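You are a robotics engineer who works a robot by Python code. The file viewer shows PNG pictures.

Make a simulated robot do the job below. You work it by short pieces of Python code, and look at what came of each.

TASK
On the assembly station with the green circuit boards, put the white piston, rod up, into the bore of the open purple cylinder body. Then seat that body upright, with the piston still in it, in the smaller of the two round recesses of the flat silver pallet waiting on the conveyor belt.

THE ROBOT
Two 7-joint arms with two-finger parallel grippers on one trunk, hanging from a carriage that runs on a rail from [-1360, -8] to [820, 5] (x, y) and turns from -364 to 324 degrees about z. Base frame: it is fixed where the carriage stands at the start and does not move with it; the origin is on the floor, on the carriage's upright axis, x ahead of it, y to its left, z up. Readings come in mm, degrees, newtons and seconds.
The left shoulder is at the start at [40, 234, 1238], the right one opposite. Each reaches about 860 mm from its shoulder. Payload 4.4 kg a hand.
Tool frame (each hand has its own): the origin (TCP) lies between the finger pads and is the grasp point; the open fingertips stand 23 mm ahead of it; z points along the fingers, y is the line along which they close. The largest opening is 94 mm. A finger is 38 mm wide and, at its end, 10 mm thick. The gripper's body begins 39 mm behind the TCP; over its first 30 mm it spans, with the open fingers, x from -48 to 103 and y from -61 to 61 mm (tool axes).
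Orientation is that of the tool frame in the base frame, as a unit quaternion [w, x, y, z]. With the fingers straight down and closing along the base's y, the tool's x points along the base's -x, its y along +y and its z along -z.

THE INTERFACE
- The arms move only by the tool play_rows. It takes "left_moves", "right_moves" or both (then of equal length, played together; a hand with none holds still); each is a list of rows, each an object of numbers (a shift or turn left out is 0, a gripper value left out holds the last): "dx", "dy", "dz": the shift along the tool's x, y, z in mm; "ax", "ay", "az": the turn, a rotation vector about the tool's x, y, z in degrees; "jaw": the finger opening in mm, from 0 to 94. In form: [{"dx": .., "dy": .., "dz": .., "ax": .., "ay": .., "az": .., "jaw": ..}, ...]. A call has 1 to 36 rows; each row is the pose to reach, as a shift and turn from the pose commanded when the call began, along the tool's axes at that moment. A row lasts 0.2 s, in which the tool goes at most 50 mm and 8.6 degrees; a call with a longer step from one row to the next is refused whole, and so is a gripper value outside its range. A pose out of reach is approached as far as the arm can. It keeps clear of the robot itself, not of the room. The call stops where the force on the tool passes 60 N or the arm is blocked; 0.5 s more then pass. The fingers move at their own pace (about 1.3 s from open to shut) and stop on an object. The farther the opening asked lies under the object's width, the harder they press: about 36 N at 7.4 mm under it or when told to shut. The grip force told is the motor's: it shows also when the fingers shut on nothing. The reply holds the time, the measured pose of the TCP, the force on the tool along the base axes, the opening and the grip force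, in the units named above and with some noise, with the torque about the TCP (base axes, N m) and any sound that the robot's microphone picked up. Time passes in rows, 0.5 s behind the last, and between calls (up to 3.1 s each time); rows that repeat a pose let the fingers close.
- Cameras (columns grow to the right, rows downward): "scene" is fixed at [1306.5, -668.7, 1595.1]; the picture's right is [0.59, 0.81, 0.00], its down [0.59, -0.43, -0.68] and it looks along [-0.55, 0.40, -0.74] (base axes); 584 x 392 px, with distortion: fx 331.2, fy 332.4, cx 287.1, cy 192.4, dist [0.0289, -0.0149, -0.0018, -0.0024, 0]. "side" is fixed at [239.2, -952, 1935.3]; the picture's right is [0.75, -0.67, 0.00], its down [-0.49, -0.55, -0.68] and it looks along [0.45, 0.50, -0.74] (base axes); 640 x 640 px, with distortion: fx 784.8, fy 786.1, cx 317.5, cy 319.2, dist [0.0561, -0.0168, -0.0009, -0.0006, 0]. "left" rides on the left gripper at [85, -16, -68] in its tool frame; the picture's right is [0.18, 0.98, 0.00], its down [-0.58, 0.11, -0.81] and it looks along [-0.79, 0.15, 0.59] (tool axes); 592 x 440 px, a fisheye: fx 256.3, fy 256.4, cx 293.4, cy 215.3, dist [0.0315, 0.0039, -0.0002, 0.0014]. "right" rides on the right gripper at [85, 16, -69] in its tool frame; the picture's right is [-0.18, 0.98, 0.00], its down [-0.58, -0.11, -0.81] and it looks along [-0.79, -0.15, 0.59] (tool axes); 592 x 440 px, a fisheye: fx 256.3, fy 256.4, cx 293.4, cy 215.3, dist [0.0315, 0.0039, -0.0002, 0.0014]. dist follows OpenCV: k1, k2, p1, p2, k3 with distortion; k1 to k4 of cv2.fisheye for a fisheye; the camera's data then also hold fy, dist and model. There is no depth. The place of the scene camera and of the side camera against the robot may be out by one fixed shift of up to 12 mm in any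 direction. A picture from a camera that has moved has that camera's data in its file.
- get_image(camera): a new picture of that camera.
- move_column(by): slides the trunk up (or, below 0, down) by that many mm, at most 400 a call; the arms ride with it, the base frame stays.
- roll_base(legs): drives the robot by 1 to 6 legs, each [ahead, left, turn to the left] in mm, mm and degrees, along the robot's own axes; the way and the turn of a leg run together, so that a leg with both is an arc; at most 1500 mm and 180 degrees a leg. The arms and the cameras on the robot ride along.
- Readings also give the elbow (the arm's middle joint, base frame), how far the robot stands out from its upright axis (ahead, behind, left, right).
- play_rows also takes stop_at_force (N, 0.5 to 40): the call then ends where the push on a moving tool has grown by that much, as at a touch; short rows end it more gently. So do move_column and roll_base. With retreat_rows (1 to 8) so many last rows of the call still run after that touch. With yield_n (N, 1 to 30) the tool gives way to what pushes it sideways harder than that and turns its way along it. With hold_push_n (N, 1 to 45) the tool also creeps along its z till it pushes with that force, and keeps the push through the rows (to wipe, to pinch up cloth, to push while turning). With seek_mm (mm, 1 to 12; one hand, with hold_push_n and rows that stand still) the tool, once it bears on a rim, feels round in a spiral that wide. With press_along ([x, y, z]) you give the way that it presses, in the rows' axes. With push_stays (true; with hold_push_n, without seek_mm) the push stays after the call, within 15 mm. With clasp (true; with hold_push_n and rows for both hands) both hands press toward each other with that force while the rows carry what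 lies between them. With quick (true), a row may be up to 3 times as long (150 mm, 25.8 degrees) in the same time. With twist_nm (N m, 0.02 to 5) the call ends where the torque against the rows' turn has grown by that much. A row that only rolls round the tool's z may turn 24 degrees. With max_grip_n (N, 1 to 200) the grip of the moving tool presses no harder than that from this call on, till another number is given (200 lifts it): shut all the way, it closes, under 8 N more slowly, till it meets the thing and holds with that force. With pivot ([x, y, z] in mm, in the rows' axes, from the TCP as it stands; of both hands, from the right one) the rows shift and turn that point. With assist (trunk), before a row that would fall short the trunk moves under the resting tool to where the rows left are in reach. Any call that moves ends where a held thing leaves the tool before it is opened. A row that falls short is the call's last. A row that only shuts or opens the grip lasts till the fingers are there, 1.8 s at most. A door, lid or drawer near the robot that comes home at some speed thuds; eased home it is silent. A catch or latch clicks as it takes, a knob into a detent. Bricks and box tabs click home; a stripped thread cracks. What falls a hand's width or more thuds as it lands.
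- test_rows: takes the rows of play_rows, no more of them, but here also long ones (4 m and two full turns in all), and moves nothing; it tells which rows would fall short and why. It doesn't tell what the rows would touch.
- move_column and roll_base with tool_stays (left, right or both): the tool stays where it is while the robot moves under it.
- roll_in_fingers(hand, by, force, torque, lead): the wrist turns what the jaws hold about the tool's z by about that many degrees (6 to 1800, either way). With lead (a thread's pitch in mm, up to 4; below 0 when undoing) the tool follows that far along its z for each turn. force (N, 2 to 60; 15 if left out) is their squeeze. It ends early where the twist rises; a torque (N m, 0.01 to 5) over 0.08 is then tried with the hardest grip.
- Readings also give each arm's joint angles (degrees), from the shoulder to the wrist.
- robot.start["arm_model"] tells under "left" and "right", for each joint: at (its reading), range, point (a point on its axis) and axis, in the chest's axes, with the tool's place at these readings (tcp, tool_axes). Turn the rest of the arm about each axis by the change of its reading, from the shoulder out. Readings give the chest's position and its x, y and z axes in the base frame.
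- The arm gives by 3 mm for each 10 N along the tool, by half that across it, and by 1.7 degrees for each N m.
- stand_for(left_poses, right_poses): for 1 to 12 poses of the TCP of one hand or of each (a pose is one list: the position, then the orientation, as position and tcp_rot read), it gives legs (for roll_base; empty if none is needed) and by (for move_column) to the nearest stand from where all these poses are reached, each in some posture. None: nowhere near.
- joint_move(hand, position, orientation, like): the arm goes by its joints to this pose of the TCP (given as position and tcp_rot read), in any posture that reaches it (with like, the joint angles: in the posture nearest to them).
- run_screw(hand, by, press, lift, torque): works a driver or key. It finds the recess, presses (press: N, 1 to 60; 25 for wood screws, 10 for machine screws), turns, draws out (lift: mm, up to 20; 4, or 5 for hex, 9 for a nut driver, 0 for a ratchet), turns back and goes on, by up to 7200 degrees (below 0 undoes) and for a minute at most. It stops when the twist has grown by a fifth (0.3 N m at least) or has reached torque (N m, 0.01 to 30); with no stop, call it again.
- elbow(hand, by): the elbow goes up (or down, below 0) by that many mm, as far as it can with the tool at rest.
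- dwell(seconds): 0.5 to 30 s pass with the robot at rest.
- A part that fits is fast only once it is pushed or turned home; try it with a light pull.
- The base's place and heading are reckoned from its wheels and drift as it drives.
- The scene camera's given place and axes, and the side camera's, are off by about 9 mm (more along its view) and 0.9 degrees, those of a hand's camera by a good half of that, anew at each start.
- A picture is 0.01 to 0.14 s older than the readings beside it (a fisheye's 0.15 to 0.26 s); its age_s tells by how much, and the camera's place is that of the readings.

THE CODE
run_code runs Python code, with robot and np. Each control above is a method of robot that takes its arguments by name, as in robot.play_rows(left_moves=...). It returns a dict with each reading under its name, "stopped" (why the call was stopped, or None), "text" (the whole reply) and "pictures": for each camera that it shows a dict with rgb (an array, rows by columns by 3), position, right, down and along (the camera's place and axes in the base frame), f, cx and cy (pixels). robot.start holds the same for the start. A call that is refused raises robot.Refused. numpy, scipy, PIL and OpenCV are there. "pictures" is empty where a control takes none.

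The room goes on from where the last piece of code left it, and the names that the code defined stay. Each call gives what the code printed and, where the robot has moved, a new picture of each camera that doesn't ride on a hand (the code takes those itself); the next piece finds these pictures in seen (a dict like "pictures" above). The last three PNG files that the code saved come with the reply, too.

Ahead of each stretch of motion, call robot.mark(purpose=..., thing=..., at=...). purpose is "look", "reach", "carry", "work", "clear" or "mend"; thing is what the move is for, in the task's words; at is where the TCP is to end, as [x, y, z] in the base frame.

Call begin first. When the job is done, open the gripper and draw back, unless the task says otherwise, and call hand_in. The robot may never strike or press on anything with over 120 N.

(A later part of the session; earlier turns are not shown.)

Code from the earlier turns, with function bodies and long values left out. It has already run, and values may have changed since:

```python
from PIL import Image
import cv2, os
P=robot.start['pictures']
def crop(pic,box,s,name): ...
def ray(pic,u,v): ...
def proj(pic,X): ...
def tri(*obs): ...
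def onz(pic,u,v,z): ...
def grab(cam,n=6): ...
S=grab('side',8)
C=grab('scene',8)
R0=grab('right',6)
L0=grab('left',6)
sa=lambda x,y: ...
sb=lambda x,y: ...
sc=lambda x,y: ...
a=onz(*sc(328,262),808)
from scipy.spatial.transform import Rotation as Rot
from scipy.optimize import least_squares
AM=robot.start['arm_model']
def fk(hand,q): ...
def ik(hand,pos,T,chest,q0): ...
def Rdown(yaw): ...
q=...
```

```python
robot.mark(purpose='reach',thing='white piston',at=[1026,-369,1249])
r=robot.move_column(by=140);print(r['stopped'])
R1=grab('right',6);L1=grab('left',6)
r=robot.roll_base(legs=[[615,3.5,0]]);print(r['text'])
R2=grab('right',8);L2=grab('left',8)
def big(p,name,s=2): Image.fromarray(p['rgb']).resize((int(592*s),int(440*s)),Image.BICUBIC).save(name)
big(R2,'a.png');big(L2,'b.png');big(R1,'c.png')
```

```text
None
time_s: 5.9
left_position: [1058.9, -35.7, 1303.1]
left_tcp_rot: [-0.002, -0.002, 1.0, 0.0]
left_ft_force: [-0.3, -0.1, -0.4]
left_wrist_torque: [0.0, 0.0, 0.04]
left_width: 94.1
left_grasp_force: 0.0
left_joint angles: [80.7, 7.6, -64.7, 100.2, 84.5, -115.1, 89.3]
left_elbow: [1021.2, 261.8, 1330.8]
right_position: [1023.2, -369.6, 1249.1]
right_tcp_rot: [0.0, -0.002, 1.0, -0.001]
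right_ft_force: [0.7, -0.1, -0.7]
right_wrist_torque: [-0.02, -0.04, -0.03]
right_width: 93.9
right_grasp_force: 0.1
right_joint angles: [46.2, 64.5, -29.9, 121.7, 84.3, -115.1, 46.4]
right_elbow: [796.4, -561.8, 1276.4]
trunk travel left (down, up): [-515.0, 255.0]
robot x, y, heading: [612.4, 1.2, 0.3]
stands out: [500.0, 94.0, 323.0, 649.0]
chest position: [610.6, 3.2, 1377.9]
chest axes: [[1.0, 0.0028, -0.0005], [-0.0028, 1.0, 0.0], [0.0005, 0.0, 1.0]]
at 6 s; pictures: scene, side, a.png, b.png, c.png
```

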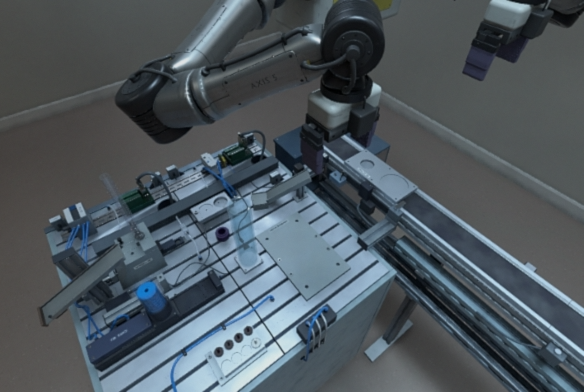

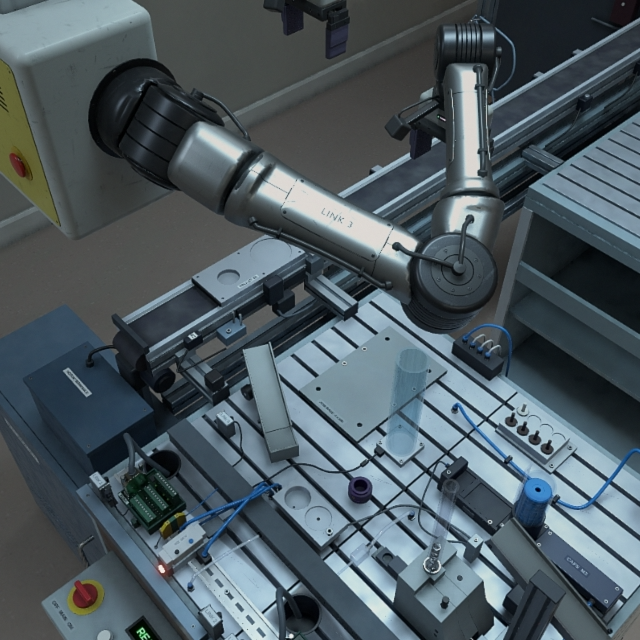

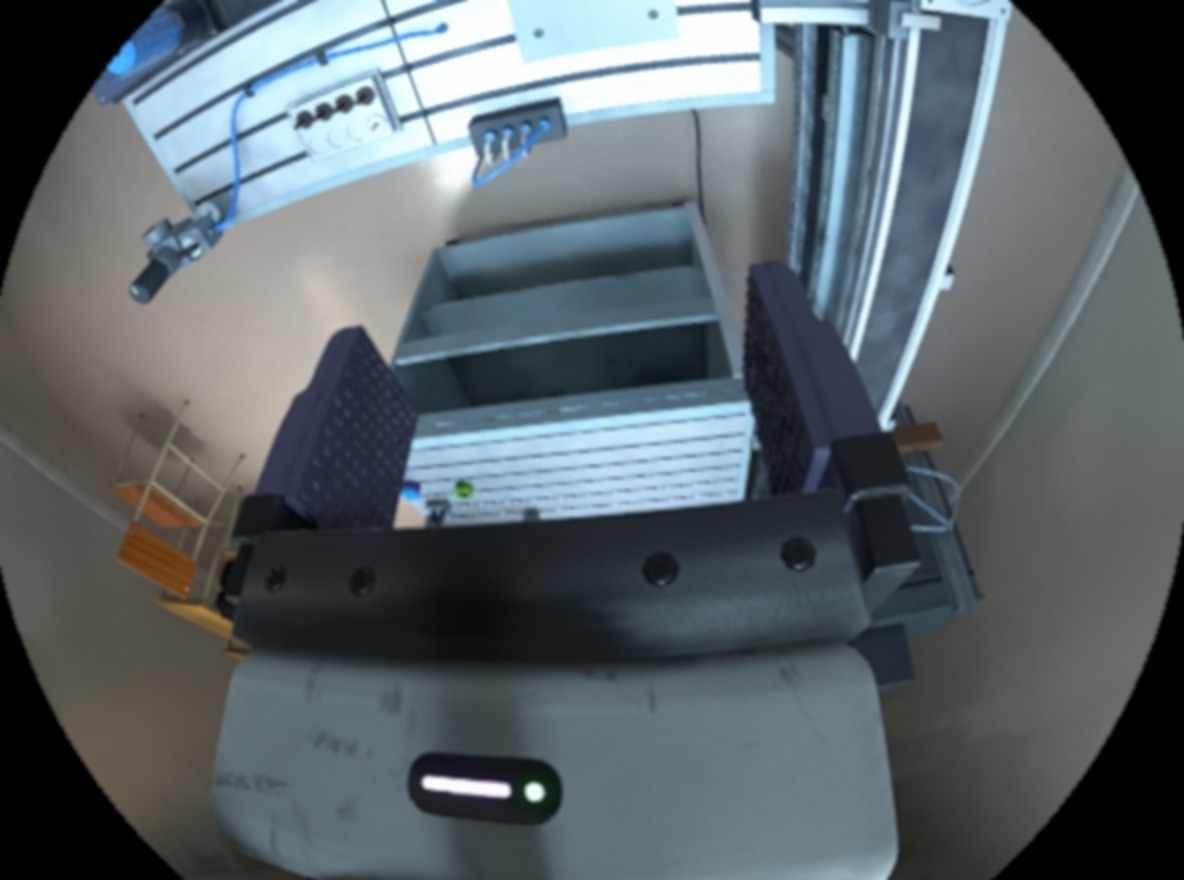

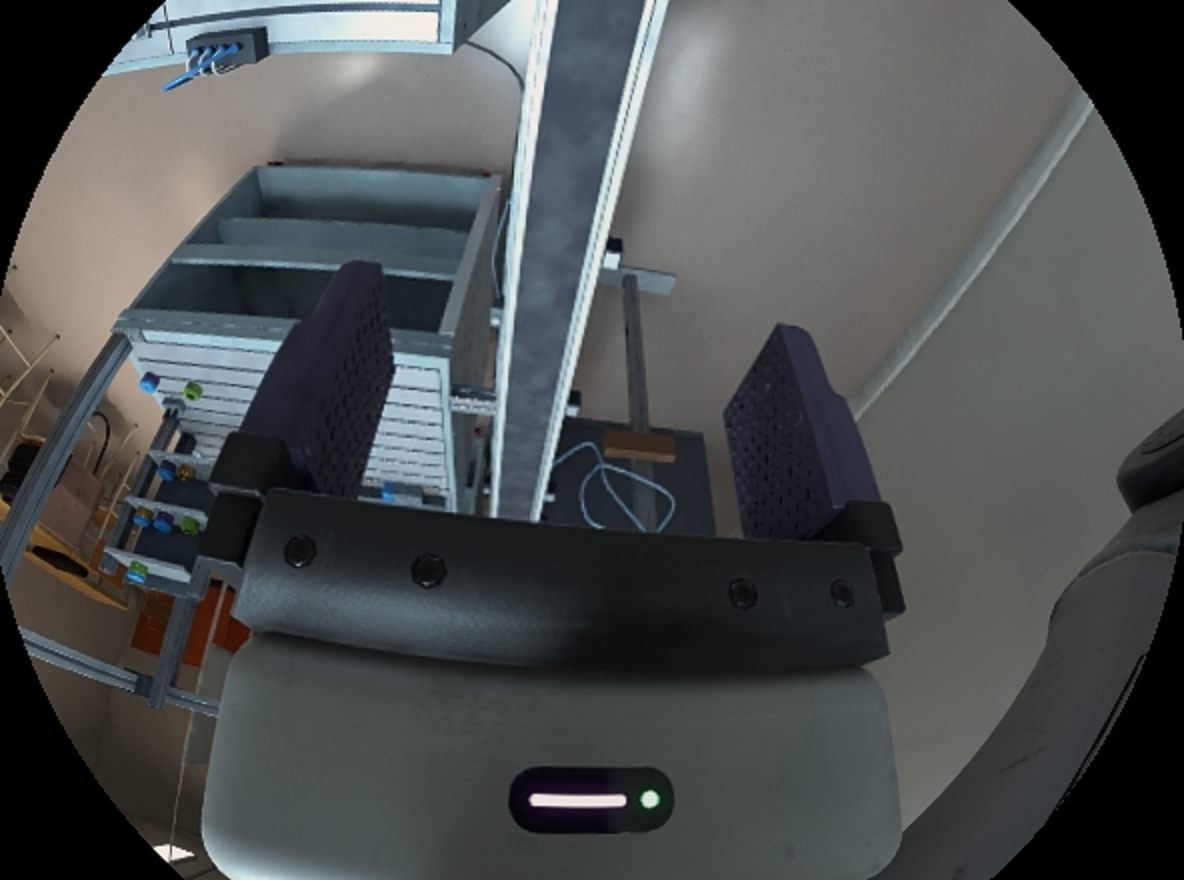

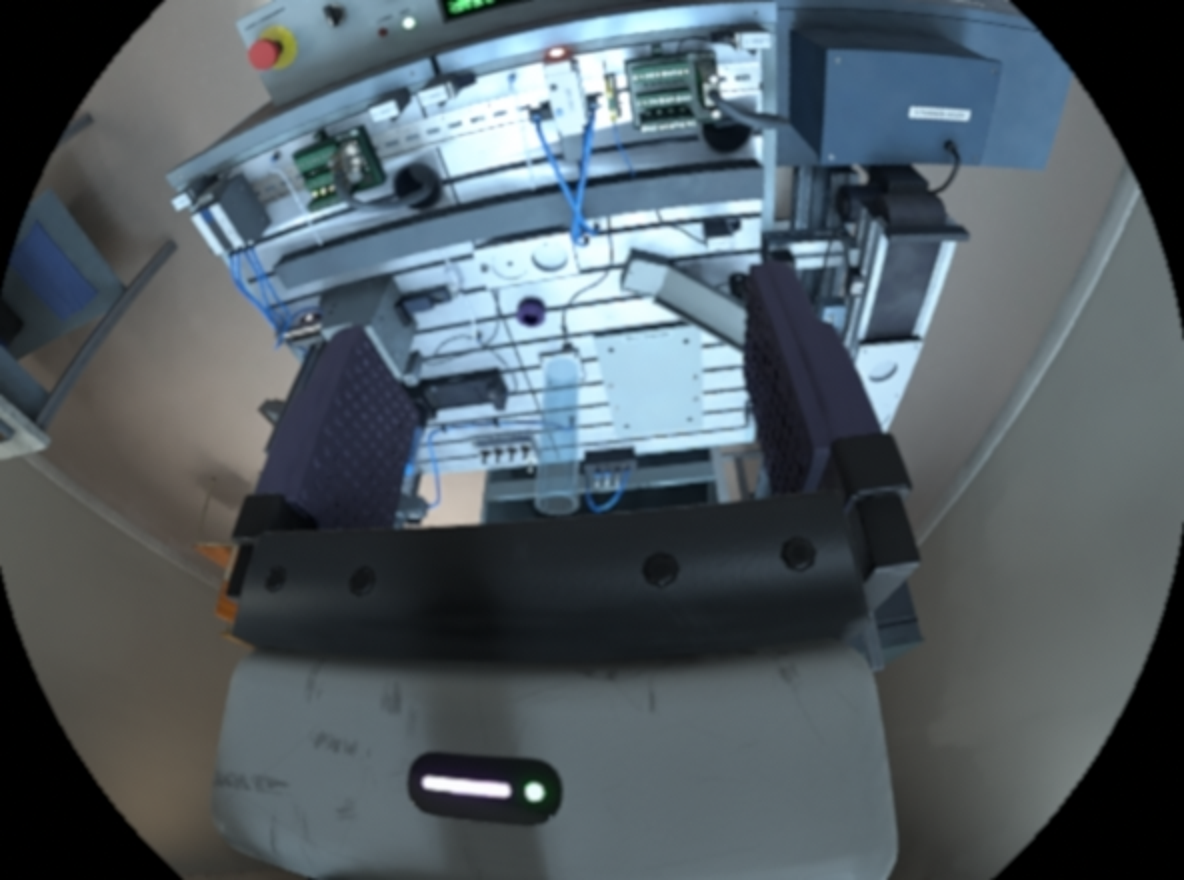

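```python
h2=lambda p,x,y:(p,(x+.5)/2-.5,(y+.5)/2-.5)
print('dark1',tri(h2(R2,366,95),sc(213,367)), tri(h2(R2,366,95),h2(R1,525,451)))
print('white',tri(h2(R2,377,123),sc(328,262)))
print('hole',tri(h2(R2,538,33),h2(R1,615,429)),tri(h2(R2,653,14),h2(R1,689,426)))
print('body',tri(h2(R1,530,316),h2(L0,181,288)),tri(h2(R0,521,394),h2(L0,181,288)))
for z in (790,800,810): print(onz(*h2(R2,377,123),z))
ps=np.array([np.r_[p['position'],p['along']] for p in [robot.get_image(camera='right')['pictures']['right'] for i in range(10)]]);print(ps.mean(0),ps.std(0))
def q2R(q): return Rot.from_quat([q[1],q[2],q[3],q[0]]).as_matrix()
def camR(p): return np.array([p['right'],p['down'],p['along']]).T
Rt=q2R(r['right_tcp_rot']);print(Rt.T@camR(R2),Rt.T@(R2['position']-r['right_position']))
Rt0=q2R(robot.start['right_tcp_rot']);print(Rt0.T@camR(R0),Rt0.T@(R0['position']-robot.start['right_position']))
print(r['right_tcp_rot'])
```

```text
dark1 (array([1026. , -585.7,  810.4]), [6.5, 6.5]) (array([1030.8, -593.9,  816. ]), [5.9, 5.9])
white (array([1057.3, -585.5,  812.9]), [6.6, 6.6])
hole (array([1020.6, -426.3,  798.3]), [13.0, 13.0]) (array([1018.4, -311.5,  811.5]), [3.3, 3.3])
body (array([ 771.4, -522.8,  769.2]), [3.7, 3.7]) (array([ 768.7, -520.5,  775.7]), [6.3, 6.3])
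[1068.72965569 -600.57614867  790.        ]
[1066.26653426 -595.86001315  800.        ]
[1063.80341282 -591.14387763  810.        ]
[ 9.3880e+02 -3.5180e+02  1.3175e+03  7.9320e-01 -1.4480e-01 -5.9160e-01] [0.00000000e+00 5.68434189e-14 0.00000000e+00 1.11022302e-16
 0.00000000e+00 1.11022302e-16]
[[-1.82734154e-01 -5.81672521e-01 -7.92616824e-01]
 [ 9.83177165e-01 -1.08839731e-01 -1.46788142e-01]
 [-8.67077165e-04 -8.05986260e-01  5.91891588e-01]] [ 84.32839876  18.000621   -68.43580062]
[[-1.87630516e-01 -5.80462527e-01 -7.92400422e-01]
 [ 9.82257974e-01 -1.11336306e-01 -1.50889101e-01]
 [-6.65257974e-04 -8.06681264e-01  5.90999789e-01]] [ 84.13760671  15.69664402 -70.03119664]
[0.0, -0.002, 1.0, -0.001]
at 6 s; pictures: none, as the robot has not moved
```

```python
from scipy.interpolate import CubicSpline, PchipInterpolator
cur=dict(p=np.array([1023.2,-369.0,1248.5]),R=Rdown(0.2),jaw=94.)
LOG=[]
def plan(wps,R=None,jaw=None,step=40,nmin=3,jaw_span=(0,1)):
    pts=np.array([cur['p']]+[np.array(w,float) for w in wps]);R=cur['R'] if R is None else R
    s=np.r_[0,np.cumsum(np.linalg.norm(np.diff(pts,axis=0),axis=1)+1e-9)]
    f=PchipInterpolator(s,pts);dense=f(np.linspace(0,s[-1],600));a=np.r_[0,np.cumsum(np.linalg.norm(np.diff(dense,axis=0),axis=1)+1e-12)]
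    rv=Rot.from_matrix(cur['R'].T@R).as_rotvec(degrees=True)
    n=int(max(nmin,np.ceil(a[-1]*1.5/step),np.ceil(np.linalg.norm(rv)*1.5/8)));rows=[]
    for i in range(1,n+1):
        t=i/n;e=t*t*(3-2*t);p=np.array([np.interp(e*a[-1],a,dense[:,k]) for k in range(3)]);d=cur['R'].T@(p-cur['p'])
        row=dict(dx=d[0],dy=d[1],dz=d[2],ax=rv[0]*e,ay=rv[1]*e,az=rv[2]*e)
        if jaw is not None and t>jaw_span[0]: row['jaw']=jaw
        rows.append({k:float(v) for k,v in row.items()})
    return rows,pts[-1],R
def show(r):
    print('stopped',r['stopped'],'pos',r['right_position'],'cmd',cur['p'].round(1),'rot',r['right_tcp_rot'],'F',r['right_ft_force'],'T',r['right_wrist_torque'],'w',r['right_width'],'g',r['right_grasp_force'],'q',r['right_joint angles'],'elbow',r['right_elbow'],'chest',r['chest position'])
def go(wps,R=None,jaw=None,step=40,nmin=3,jaw_span=(0,1),**kw):
    rows,p,R=plan(wps,R,jaw,step,nmin,jaw_span)
    r=robot.play_rows(right_moves=rows,**kw)
    cur['p']=p;cur['R']=R
    if jaw is not None: cur['jaw']=jaw
    LOG.append((p.copy(),R.copy(),{k:v for k,v in r.items() if k!='pictures'}));show(r);return r
wps=[[1054,-565,1060],[1060,-588,930]]
t=robot.test_rows(right_moves=plan(wps,jaw=30)[0]);print(t['text'])
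```

```text
every row is in reach
at 6 s; pictures: scene, side
```

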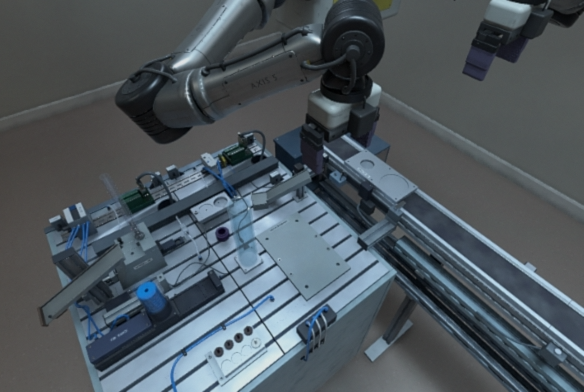

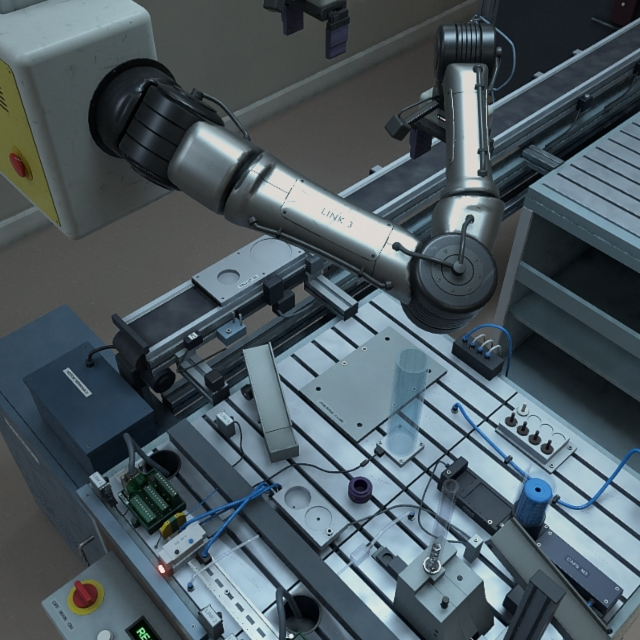

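```python
robot.mark(purpose='reach',thing='white piston',at=[1060,-588,930])
r=go(wps,jaw=30)
R3=grab('right',8);R3['cmd']=(cur['p'].copy(),cur['R'].copy());big(R3,'a.png')
```

```text
stopped None pos [1061.6, -587.4, 932.5] cmd [1060. -588.  930.] rot [-0.001, -0.002, 1.0, -0.001] F [0.3, 0.1, 0.2] T [-0.01, 0.03, 0.01] w 29.8 g 0.0 q [27.7, 62.8, -45.0, 69.2, 71.4, -69.2, -1.0] elbow [760.9, -555.6, 1220.2] chest [611.9, 2.8, 1377.5]
at 10 s; pictures: scene, side, a.png
```

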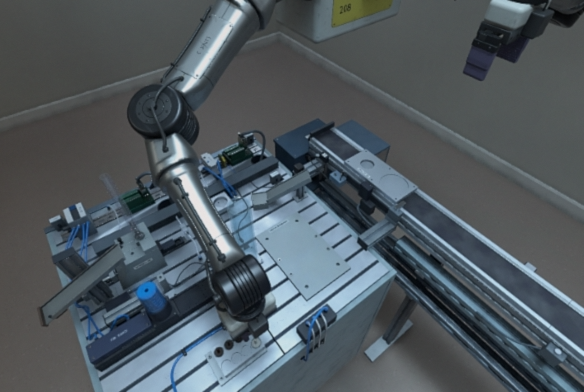

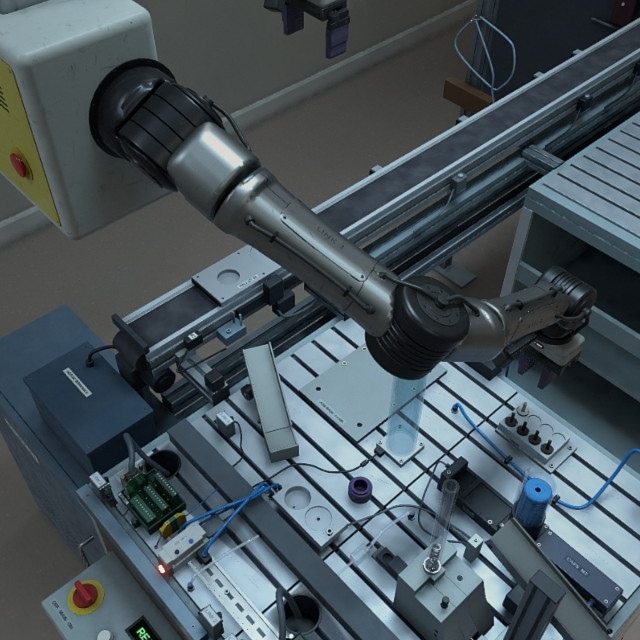

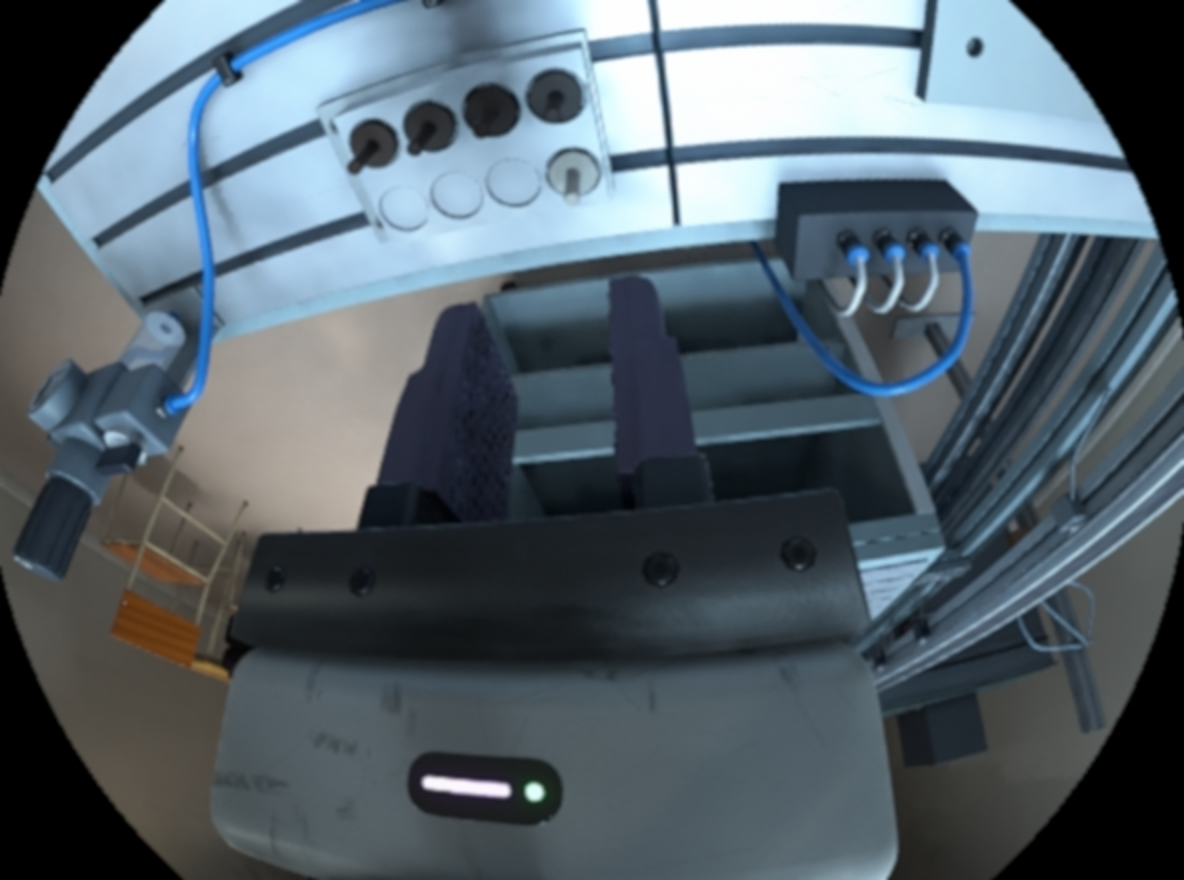

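```python
from PIL import ImageDraw
Rt=q2R(r['right_tcp_rot']);print(Rt.T@camR(R3),Rt.T@(R3['position']-r['right_position']))
def orth(M): u,s,v=np.linalg.svd(M);return u@v
RC0=orth((q2R(robot.start['right_tcp_rot']).T@camR(R0)+Rt.T@camR(R3)+q2R([0,-.002,1,-.001]).T@camR(R2))/3);PC0=np.array([85,16,-69.])
print(RC0)
CAL=dict(R=RC0.copy(),p=PC0.copy())
def posed(pic,p,R,cal=None):
    cal=cal or CAL;q=dict(pic);M=R@cal['R'];q['position']=np.array(p)+R@cal['p'];q['right'],q['down'],q['along']=M.T;return q
def intool(pic,cal=None): return posed(pic,np.zeros(3),np.eye(3),cal)
def view(pic,box,s,name,lines=(),gamma=1,pts=()):
    f=(255*(np.clip(pic['fl'],0,255)/255)**gamma).astype(np.uint8)
    im=Image.fromarray(f).crop(box);im=im.resize((int(im.width*s),int(im.height*s)),Image.BICUBIC);d=ImageDraw.Draw(im)
    for L,c in lines:
        uv=(proj(pic,L)-box[:2]+.5)*s-.5;d.line([tuple(x) for x in uv],fill=c,width=1)
    for uv,c in pts:
        for x,y in (np.atleast_2d(uv)-box[:2]+.5)*s-.5: d.ellipse([x-1.5,y-1.5,x+1.5,y+1.5],fill=c)
    im.save(name)
def poly(*ps):
    ps=np.array(ps,float);return np.concatenate([np.linspace(a,b,12) for a,b in zip(ps[:-1],ps[1:])])
def fingers(w): return [(poly([19,s*w/2,-23],[19,s*w/2,23],[-19,s*w/2,23],[-19,s*w/2,-23],[19,s*w/2,-23]),'red') for s in (1,-1)]+[(poly([19,s*w/2,23],[19,s*(w/2+10),23],[19,s*(w/2+10),0]),'yellow') for s in (1,-1)]
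view(intool(R3),(170,120,370,280),6,'a.png',fingers(30),.6)
view(intool(R2),(110,120,470,320),3.5,'b.png',fingers(94),.6)
view(R3,(150,0,350,130),6,'c.png')
```

```text
[[-0.18313122 -0.58205577 -0.79230594]
 [ 0.98307281 -0.11044266 -0.14608171]
 [-0.0024292  -0.80564921  0.59250618]] [ 84.66985938  16.70227579 -68.06393242]
[[-0.18447635 -0.5814141  -0.7924179 ]
 [ 0.98283606 -0.11021798 -0.14793674]
 [-0.0013262  -0.80610771  0.59176735]]
at 10 s; pictures: a.png, b.png, c.png
```

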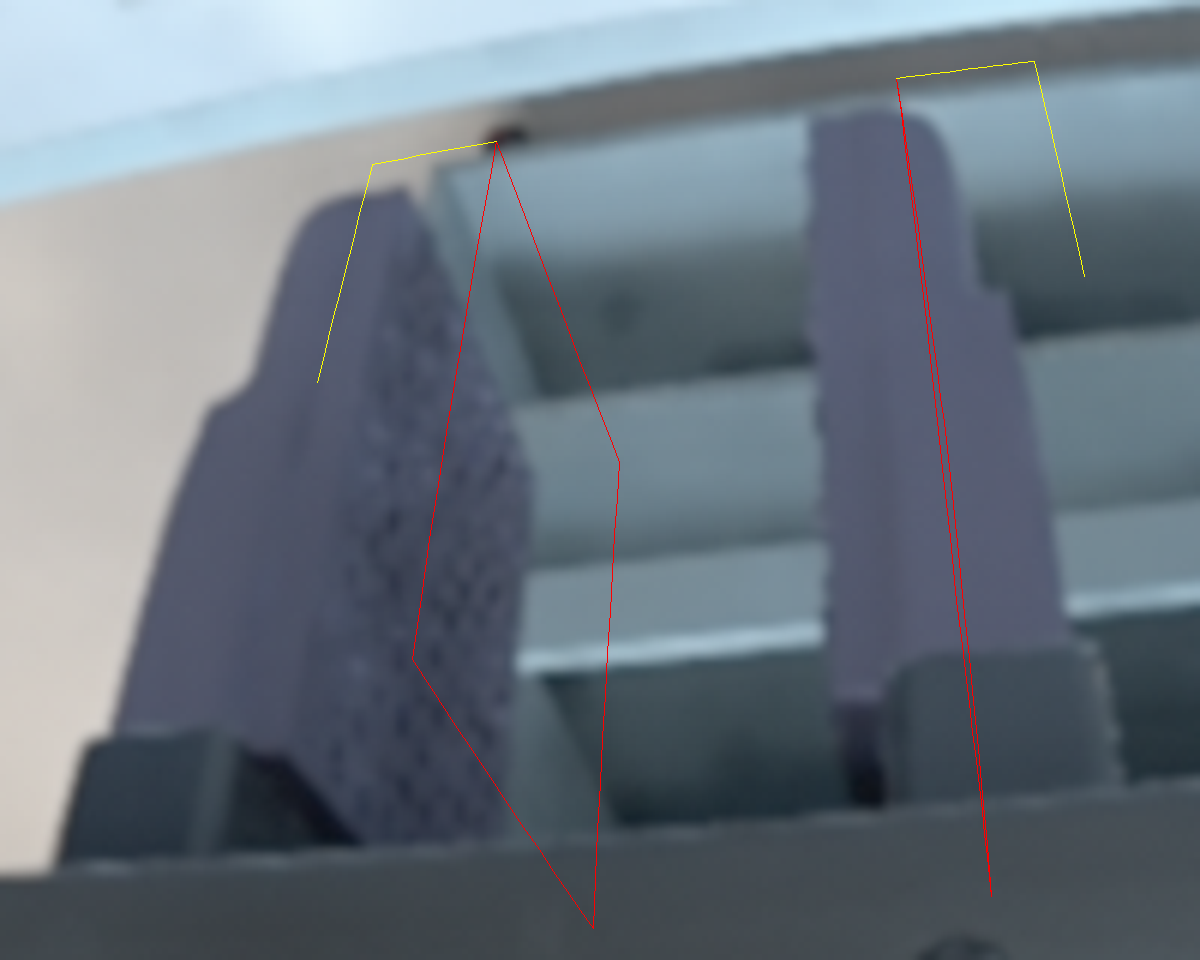

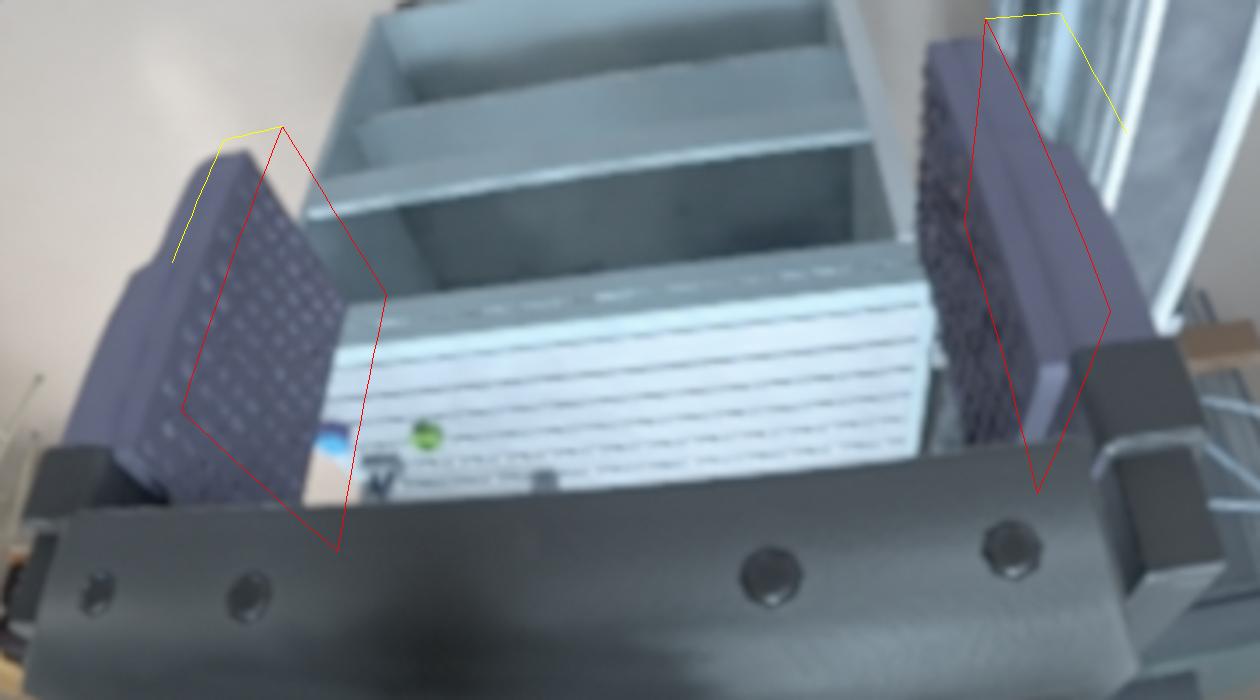

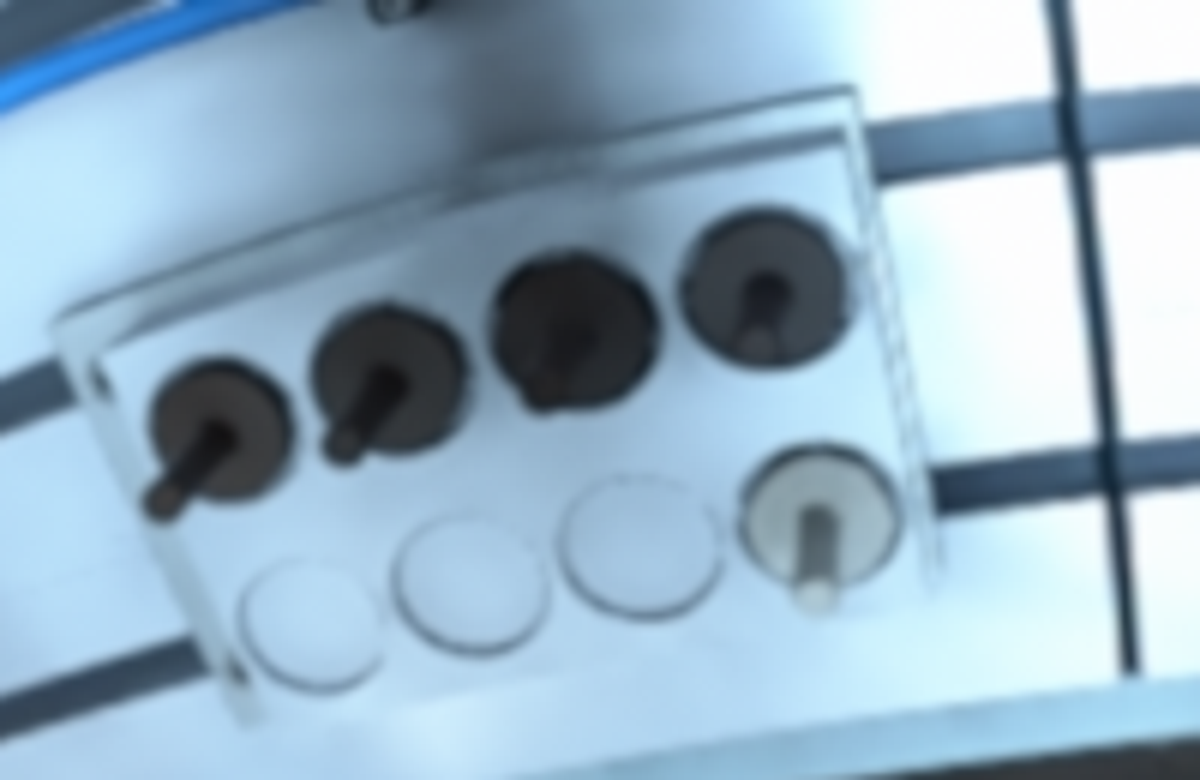

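```python
view(R2,(130,0,340,110),6,'a.png')
view(R1,(220,110,470,260),5,'b.png')
view(L1,(60,90,320,230),5,'c.png')
```

```text
at 10 s; pictures: a.png, b.png, c.png
```

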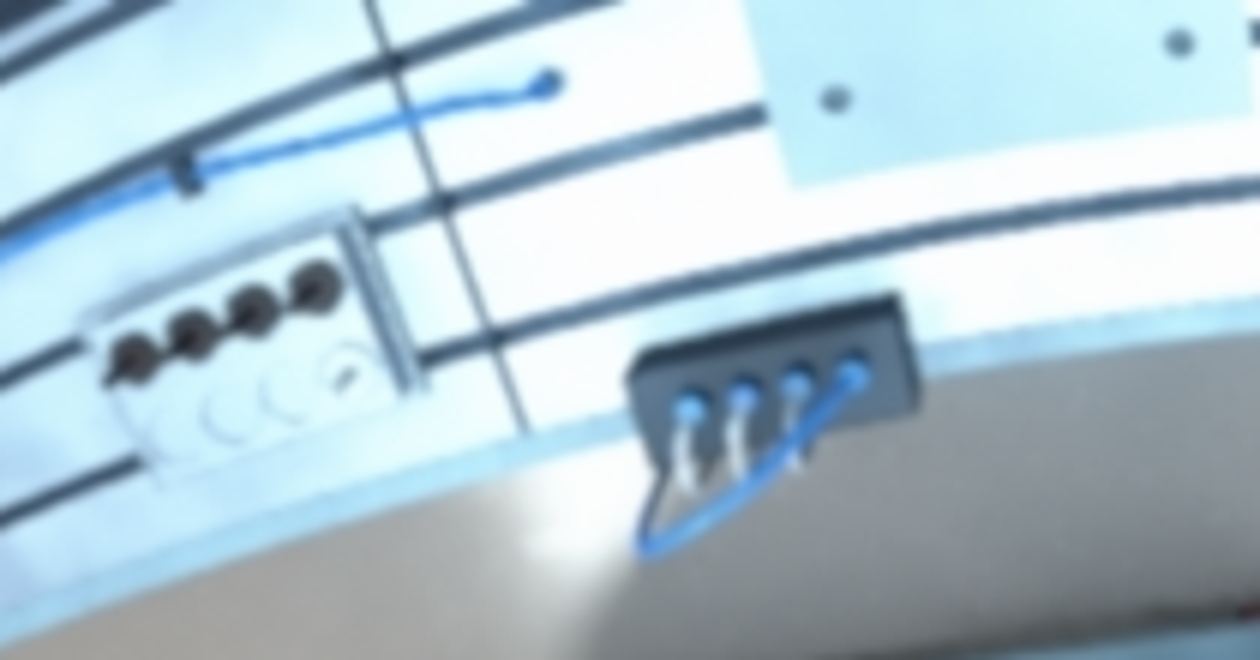

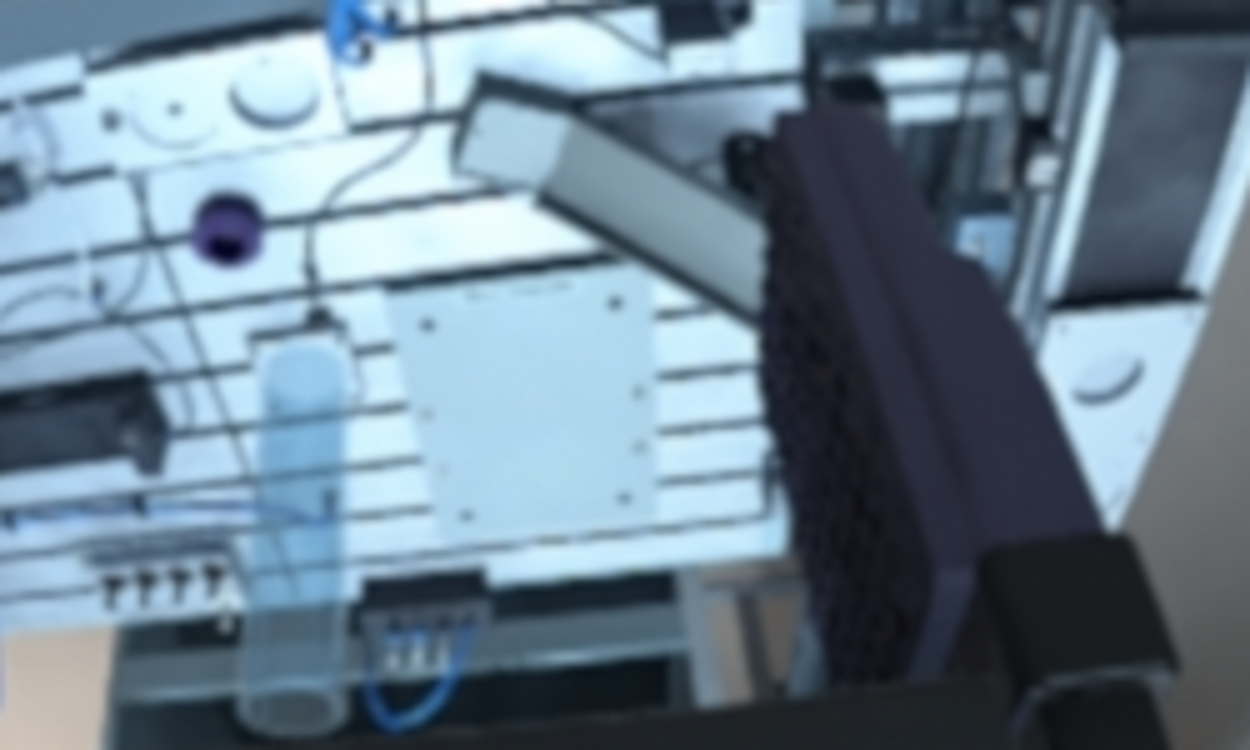

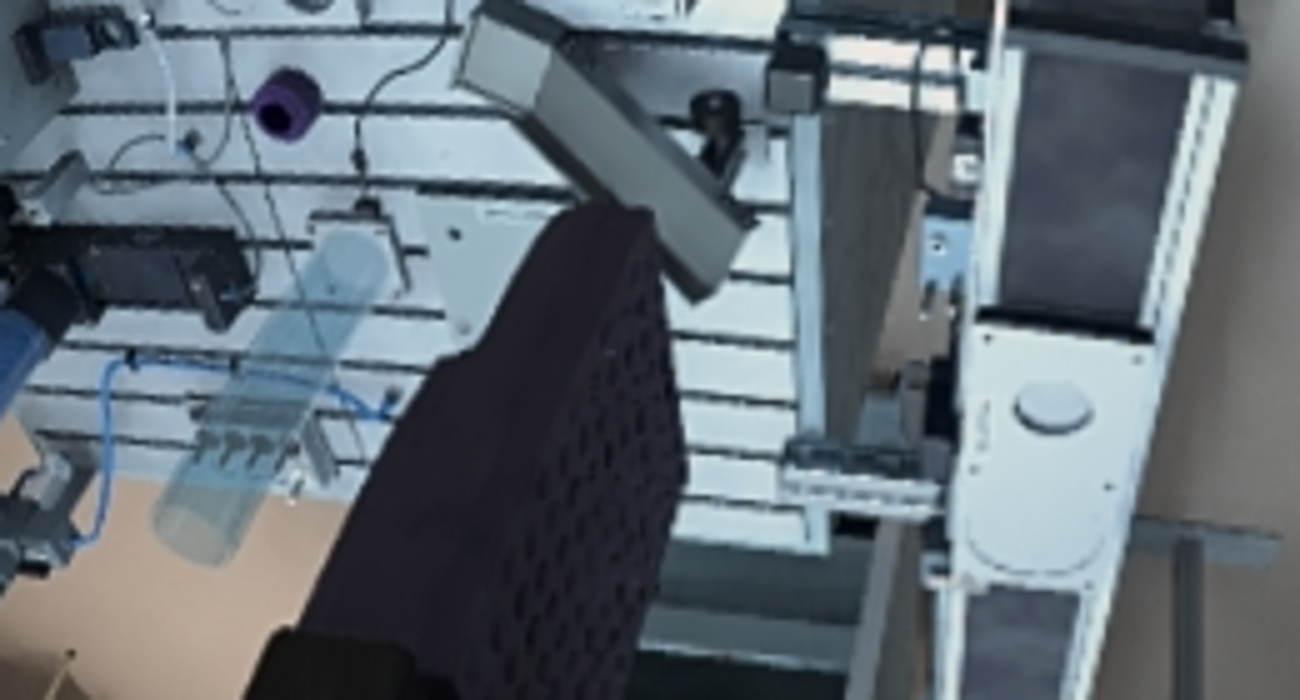

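```python
def Z(x0,y0,s): return lambda x,y:np.array([x0+(x+.5)/s-.5,y0+(y+.5)/s-.5])
zS=Z(260,320,3.5);zS2=Z(490,385,10);zS3=Z(150,200,5);zS4=Z(335,465,18);zS5=Z(130,400,2.5);zC=Z(160,130,4);zC2=Z(20,120,4);z2=Z(130,0,6);z1=Z(220,110,5);zL=Z(60,90,5);z3=Z(150,0,6);zb=Z(0,0,2)
OBS={
'S':dict(h1=zS(204,241),h2=zS(348,367),h3=zS(445,66),h4=zS(591,178),d1=zS2(213,361),d2=zS2(330,450),d3=zS2(450,541),d4=zS2(572,635),w=zS2(330,258),wt=zS2(350,182),body=zS4(461,368),rec=zS3(393,385),big=zS3(605,262),p1=zS3(363,491),p2=zS3(238,384),p3=zS3(569,368),p4=zS3(443,266),p5=zS3(748,259),p6=zS3(622,162),fx=zS5(471,297),tube=zS(535,139),d4t=zS2(598,560),d3t=zS2(476,466)),
'C':dict(h1=zC(547,363),h2=zC(429,435),h3=zC(711,537),h4=zC(586,626),d1=zC(352,802),d2=zC(314,830),d3=zC(275,858),d4=zC(235,887),w=zC(384,853),body=zC(249,406),rec=zC(829,136),big=zC(937,218),fx=zC2(745,359),p1=zC(754,125),p5=zC(944,274),p6=zC(1015,227),p4=zC(918,155)),
'R1':dict(h1=z1(615,302),h2=z1(428,324),h3=z1(624,498),h4=z1(466,515),body=z1(227,243),rec=z1(1107,378),fx=z1(175,108),tube=z1(294,712),p1=z1(1063,329),p4=z1(1140,438)),
'L1':dict(h2=zL(455,234),body=zL(274,116),rec=zL(1053,407),p1=zL(988,338),p2=zL(1137,359),p3=zL(973,470),p4=zL(1109,486),p6=zL(1088,585)),
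'R2':dict(h3=z2(1179,43),h4=z2(835,99),d1=z2(315,286),d2=z2(252,310),d3=z2(191,334),d4=z2(133,358),w=z2(353,370)),
'R3':dict(h4=zb(975,46),d1=z3(766,290),d2=z3(574,333),d3=z3(388,382),d4=z3(218,436),w=z3(820,519),wt=z3(816,594),d4t=z3(162,503),d3t=z3(342,445)),
}
PIC=dict(S=S,C=C,R1=R1,L1=L1,R2=R2,R3=R3)
def toolpose(p):
    R=orth(camR(p))@RC0.T;return p['position']-R@PC0,R
TP={k:toolpose(PIC[k]) for k in ('R1','R2','R3')}
f3=Z(170,120,6);f2=Z(110,120,3.5)
FOBS=[((1,-1,30),f3(407,186)),((1,1,30),f3(808,118)),((-1,-1,30),f3(531,466)),((1,-1,94),f2(246,150)),((1,1,94),f2(929,44)),((-1,-1,94),f2(347,305))]
SOBS=[((-1,0),f2(97,593)),((-1,1),f2(249,597)),((1,1),f2(771,577)),((1,0),f2(1012,549))]
def pert(pic,x):
    q=dict(pic);M=Rot.from_rotvec(x[3:],degrees=True).as_matrix()@orth(camR(pic));q['position']=pic['position']+x[:3];q['right'],q['down'],q['along']=M.T;return q
def BA(extra=None,verbose=True):
    names=sorted({n for o in OBS.values() for n in o if sum(n in oo for oo in OBS.values())>1});views=list(OBS)
    X0=np.array([tri(*[(PIC[v],*OBS[v][n]) for v in views if n in OBS[v]])[0] for n in names])
    nv=len(views)
    def un(x):
        cal=dict(p=PC0+x[:3],R=Rot.from_rotvec(x[3:6],degrees=True).as_matrix()@RC0);g=x[6:13];pv=x[13:13+6*nv].reshape(nv,6);X=dict(zip(names,X0+x[13+6*nv:].reshape(-1,3)));cams={}
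        for v,d in zip(views,pv):
            cams[v]=posed(PIC[v],TP[v][0]+d[:3],Rot.from_rotvec(d[3:],degrees=True).as_matrix()@TP[v][1],cal) if v in TP else pert(PIC[v],d)
        return cal,g,pv,X,cams
    def res(x):
        cal,g,pv,X,cams=un(x);o=[x[:3]/4,x[3:6]/.5,g[:3]/[1.5,.5,1.],g[3:]/20]
        for v,d in zip(views,pv):
            o.append(d/np.repeat((2,.2) if v=='R1' else (.6,.12) if v in TP else (4,.5) if v[0]=='L' else (10,.8),3))
            ns=[n for n in OBS[v] if n in X];o.append(((proj(cams[v],[X[n] for n in ns])-[OBS[v][n] for n in ns])/.35).ravel())
        c=intool(R3,cal)
        o.append(((proj(c,[[a*(19+g[0]),b*(w/2+g[1]),23+g[2]] for (a,b,w),uv in FOBS])-[uv for _,uv in FOBS])/.8).ravel())
        o.append(((proj(c,[[35+g[3],a*((45,25)[b]+g[4+b]),-45+g[6]] for (a,b),uv in SOBS])-[uv for _,uv in SOBS])/.5).ravel())
        if extra: o.append(extra(X))
        return np.concatenate(o)
    s=least_squares(res,np.zeros(13+6*nv+3*len(names)),loss='soft_l1');cal,g,pv,X,cams=un(s.x)
    if verbose:
        sd=np.sqrt(np.diag(np.linalg.inv(s.jac.T@s.jac)))
        print('cost',s.cost,len(s.fun),'cal',s.x[:6].round(2),sd[:6].round(2),'g',g.round(2))
        for v,d in zip(views,pv):
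            e={n:np.linalg.norm(proj(cams[v],X[n])[0]-OBS[v][n]) for n in OBS[v] if n in X};print(v,d.round(2),'max',max(e,key=e.get),round(max(e.values()),2))
        for i,n in enumerate(names): print(n,X[n].round(1),sd[13+6*nv+3*i:][:3].round(1))
    return cal,g,X,cams
np.set_printoptions(suppress=True,linewidth=150)
def ex(X): return np.r_[(X['w']-X['wt'])[:2]/.3,(X['d4']-X['d4t'])[:2]/.3,(X['d3']-X['d3t'])[:2]/.3,[(X[n][2]-X['h1'][2])/.5 for n in ('h2','h3','h4')],[(X[n][2]-X['d1'][2])/.3 for n in ('d2','d3','d4','w')],[(X[n][2]-X['p1'][2])/.5 for n in ('p2','p3','p4','p5','p6','rec','big')]]
cal,g,X,cams=BA(ex);CAL.update(cal)
view(intool(R3),(170,120,370,280),6,'a.png',fingers(30),.6)
view(intool(R2),(110,120,470,320),3.5,'b.png',fingers(94),.6)
```

```text
cost 19.847532921257383 237 cal [ 2.07  6.95 -1.33 -0.13  0.31 -0.44] [1.02 0.46 1.33 0.11 0.19 0.17] g [-1.02  0.65  0.04 -8.99 -6.09 -3.67 -2.  ]
S [-1.84  3.14  1.43 -0.19 -0.2  -0.33] max big 0.65
C [  3.31  -2.94 -15.36  -0.52  -0.05   0.13] max big 0.58
R1 [ 0.34 -0.16 -0.97  0.18  0.08  0.01] max tube 0.32
L1 [ 0.18  0.11  0.43 -0.46 -0.15  0.03] max h2 0.36
R2 [ 0.05  0.04  0.15 -0.01 -0.02  0.05] max w 0.38
R3 [-0.09 -0.03 -0.05 -0.01  0.01 -0.03] max d2 0.15
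big [949.1 -31.4 876.8] [2.6 2.2 2.3]
body [ 746.  -499.5  801.5] [1.5 1.2 2.2]
d1 [1029.4 -585.2  805.7] [1.4 0.8 1.9]
d2 [1029.8 -610.1  805.7] [1.3 0.9 1.9]
d3 [1029.9 -635.4  805.8] [1.3 0.9 1.9]
d3t [1029.8 -635.4  827.9] [1.3 0.9 1.9]
d4 [1030.2 -660.7  805.8] [1.3 1.  1.9]
d4t [1030.2 -660.6  827.7] [1.3 1.  1.9]
fx [ 652.  -500.5  808.2] [1.6 1.3 2.3]
h1 [ 834.8 -298.3  788.7] [1.7 1.2 1.9]
h2 [ 835.7 -405.5  788.5] [1.5 1.1 1.9]
h3 [1016.7 -297.5  788.7] [1.7 1.  1.9]
h4 [1017.5 -405.4  788.8] [1.5 0.9 1.8]
p1 [798.5 -69.8 877.1] [2.1 1.6 2.2]
p2 [798.    7.5 877.3] [2.4 1.9 2.3]
p3 [898.4 -70.2 877.2] [2.3 1.6 2.3]
p4 [897.7   7.4 877.2] [2.4 1.7 2.3]
p5 [991.  -69.3 877.2] [2.3 1.6 2.2]
p6 [990.7   7.9 877.2] [2.5 1.8 2.3]
rec [841.8 -31.7 877. ] [2.2 1.6 2.2]
tube [ 860.8 -482.1 1016.7] [2.2 1.2 2.3]
w [1062.5 -584.8  805.6] [1.5 0.8 1.9]
wt [1062.4 -584.8  828. ] [1.5 0.8 2. ]
at 10 s; pictures: a.png, b.png
```

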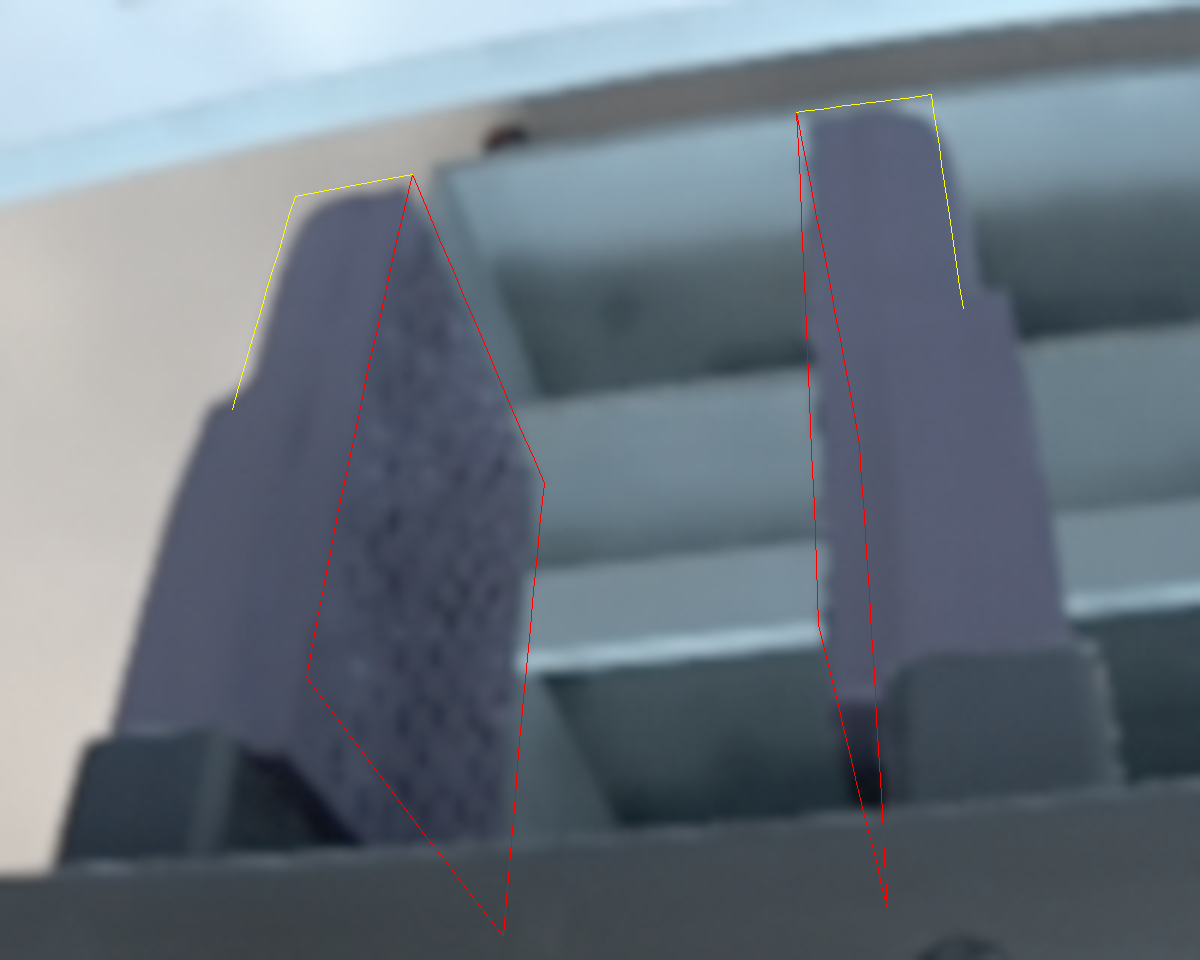

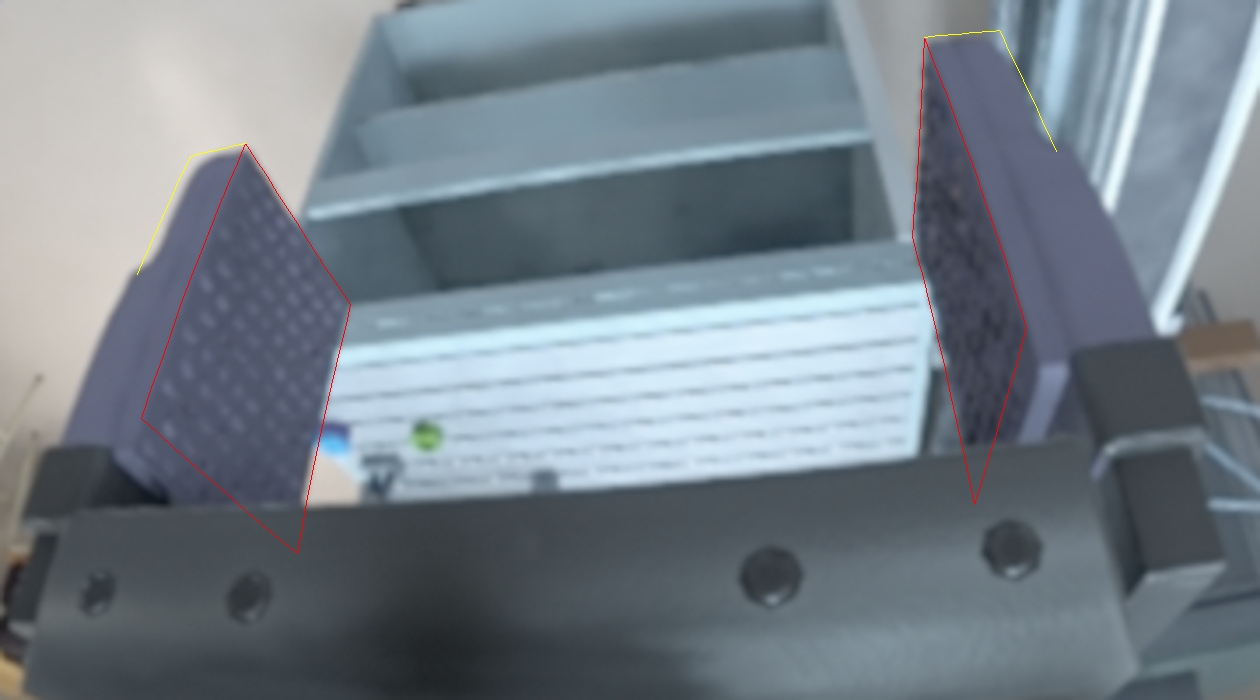

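```python
cur['p']=np.array([1061.3,-587.5,932.0])
tgt=[1062.4,-584.8,844]
print(robot.test_rows(right_moves=plan([tgt],jaw=20,step=30)[0])['text'])
robot.mark(purpose='reach',thing='white piston',at=tgt)
r=go([tgt],jaw=20,step=25)
R4=grab('right',8);PIC['R4']=R4;TP['R4']=toolpose(R4);print(TP['R4'])
def circ(c,rad,n=48): t=np.linspace(0,2*np.pi,n+1);return np.array(c)+rad*np.c_[np.cos(t),np.sin(t),0*t]
view(posed(R4,*TP['R4']),(100,50,400,250),4,'a.png',[(circ(X[n],10),'red') for n in ('w','d1','d2','d3','d4')]+[(circ(X['wt'],2.7),'red')])
view(R4,(220,110,340,220),9,'b.png',gamma=.8)
```

```text
every row is in reach
stopped None pos [1063.8, -584.0, 843.2] cmd [1062.4 -584.8  844. ] rot [-0.001, -0.002, 1.0, -0.001] F [-0.8, 0.1, -0.5] T [0.01, -0.01, 0.05] w 20.0 g 0.1 q [28.1, 52.1, -46.1, 51.9, 68.7, -61.9, -9.1] elbow [790.4, -511.9, 1168.5] chest [611.9, 2.8, 1377.5]
(array([1062.05009327, -584.2120253 ,  843.97248078]), array([[-0.99998245, -0.00557885, -0.00199531],
       [-0.00557346,  0.99998083, -0.00269676],
       [ 0.00201032, -0.00268559, -0.99999437]]))
at 11 s; pictures: scene, side, a.png, b.png
```

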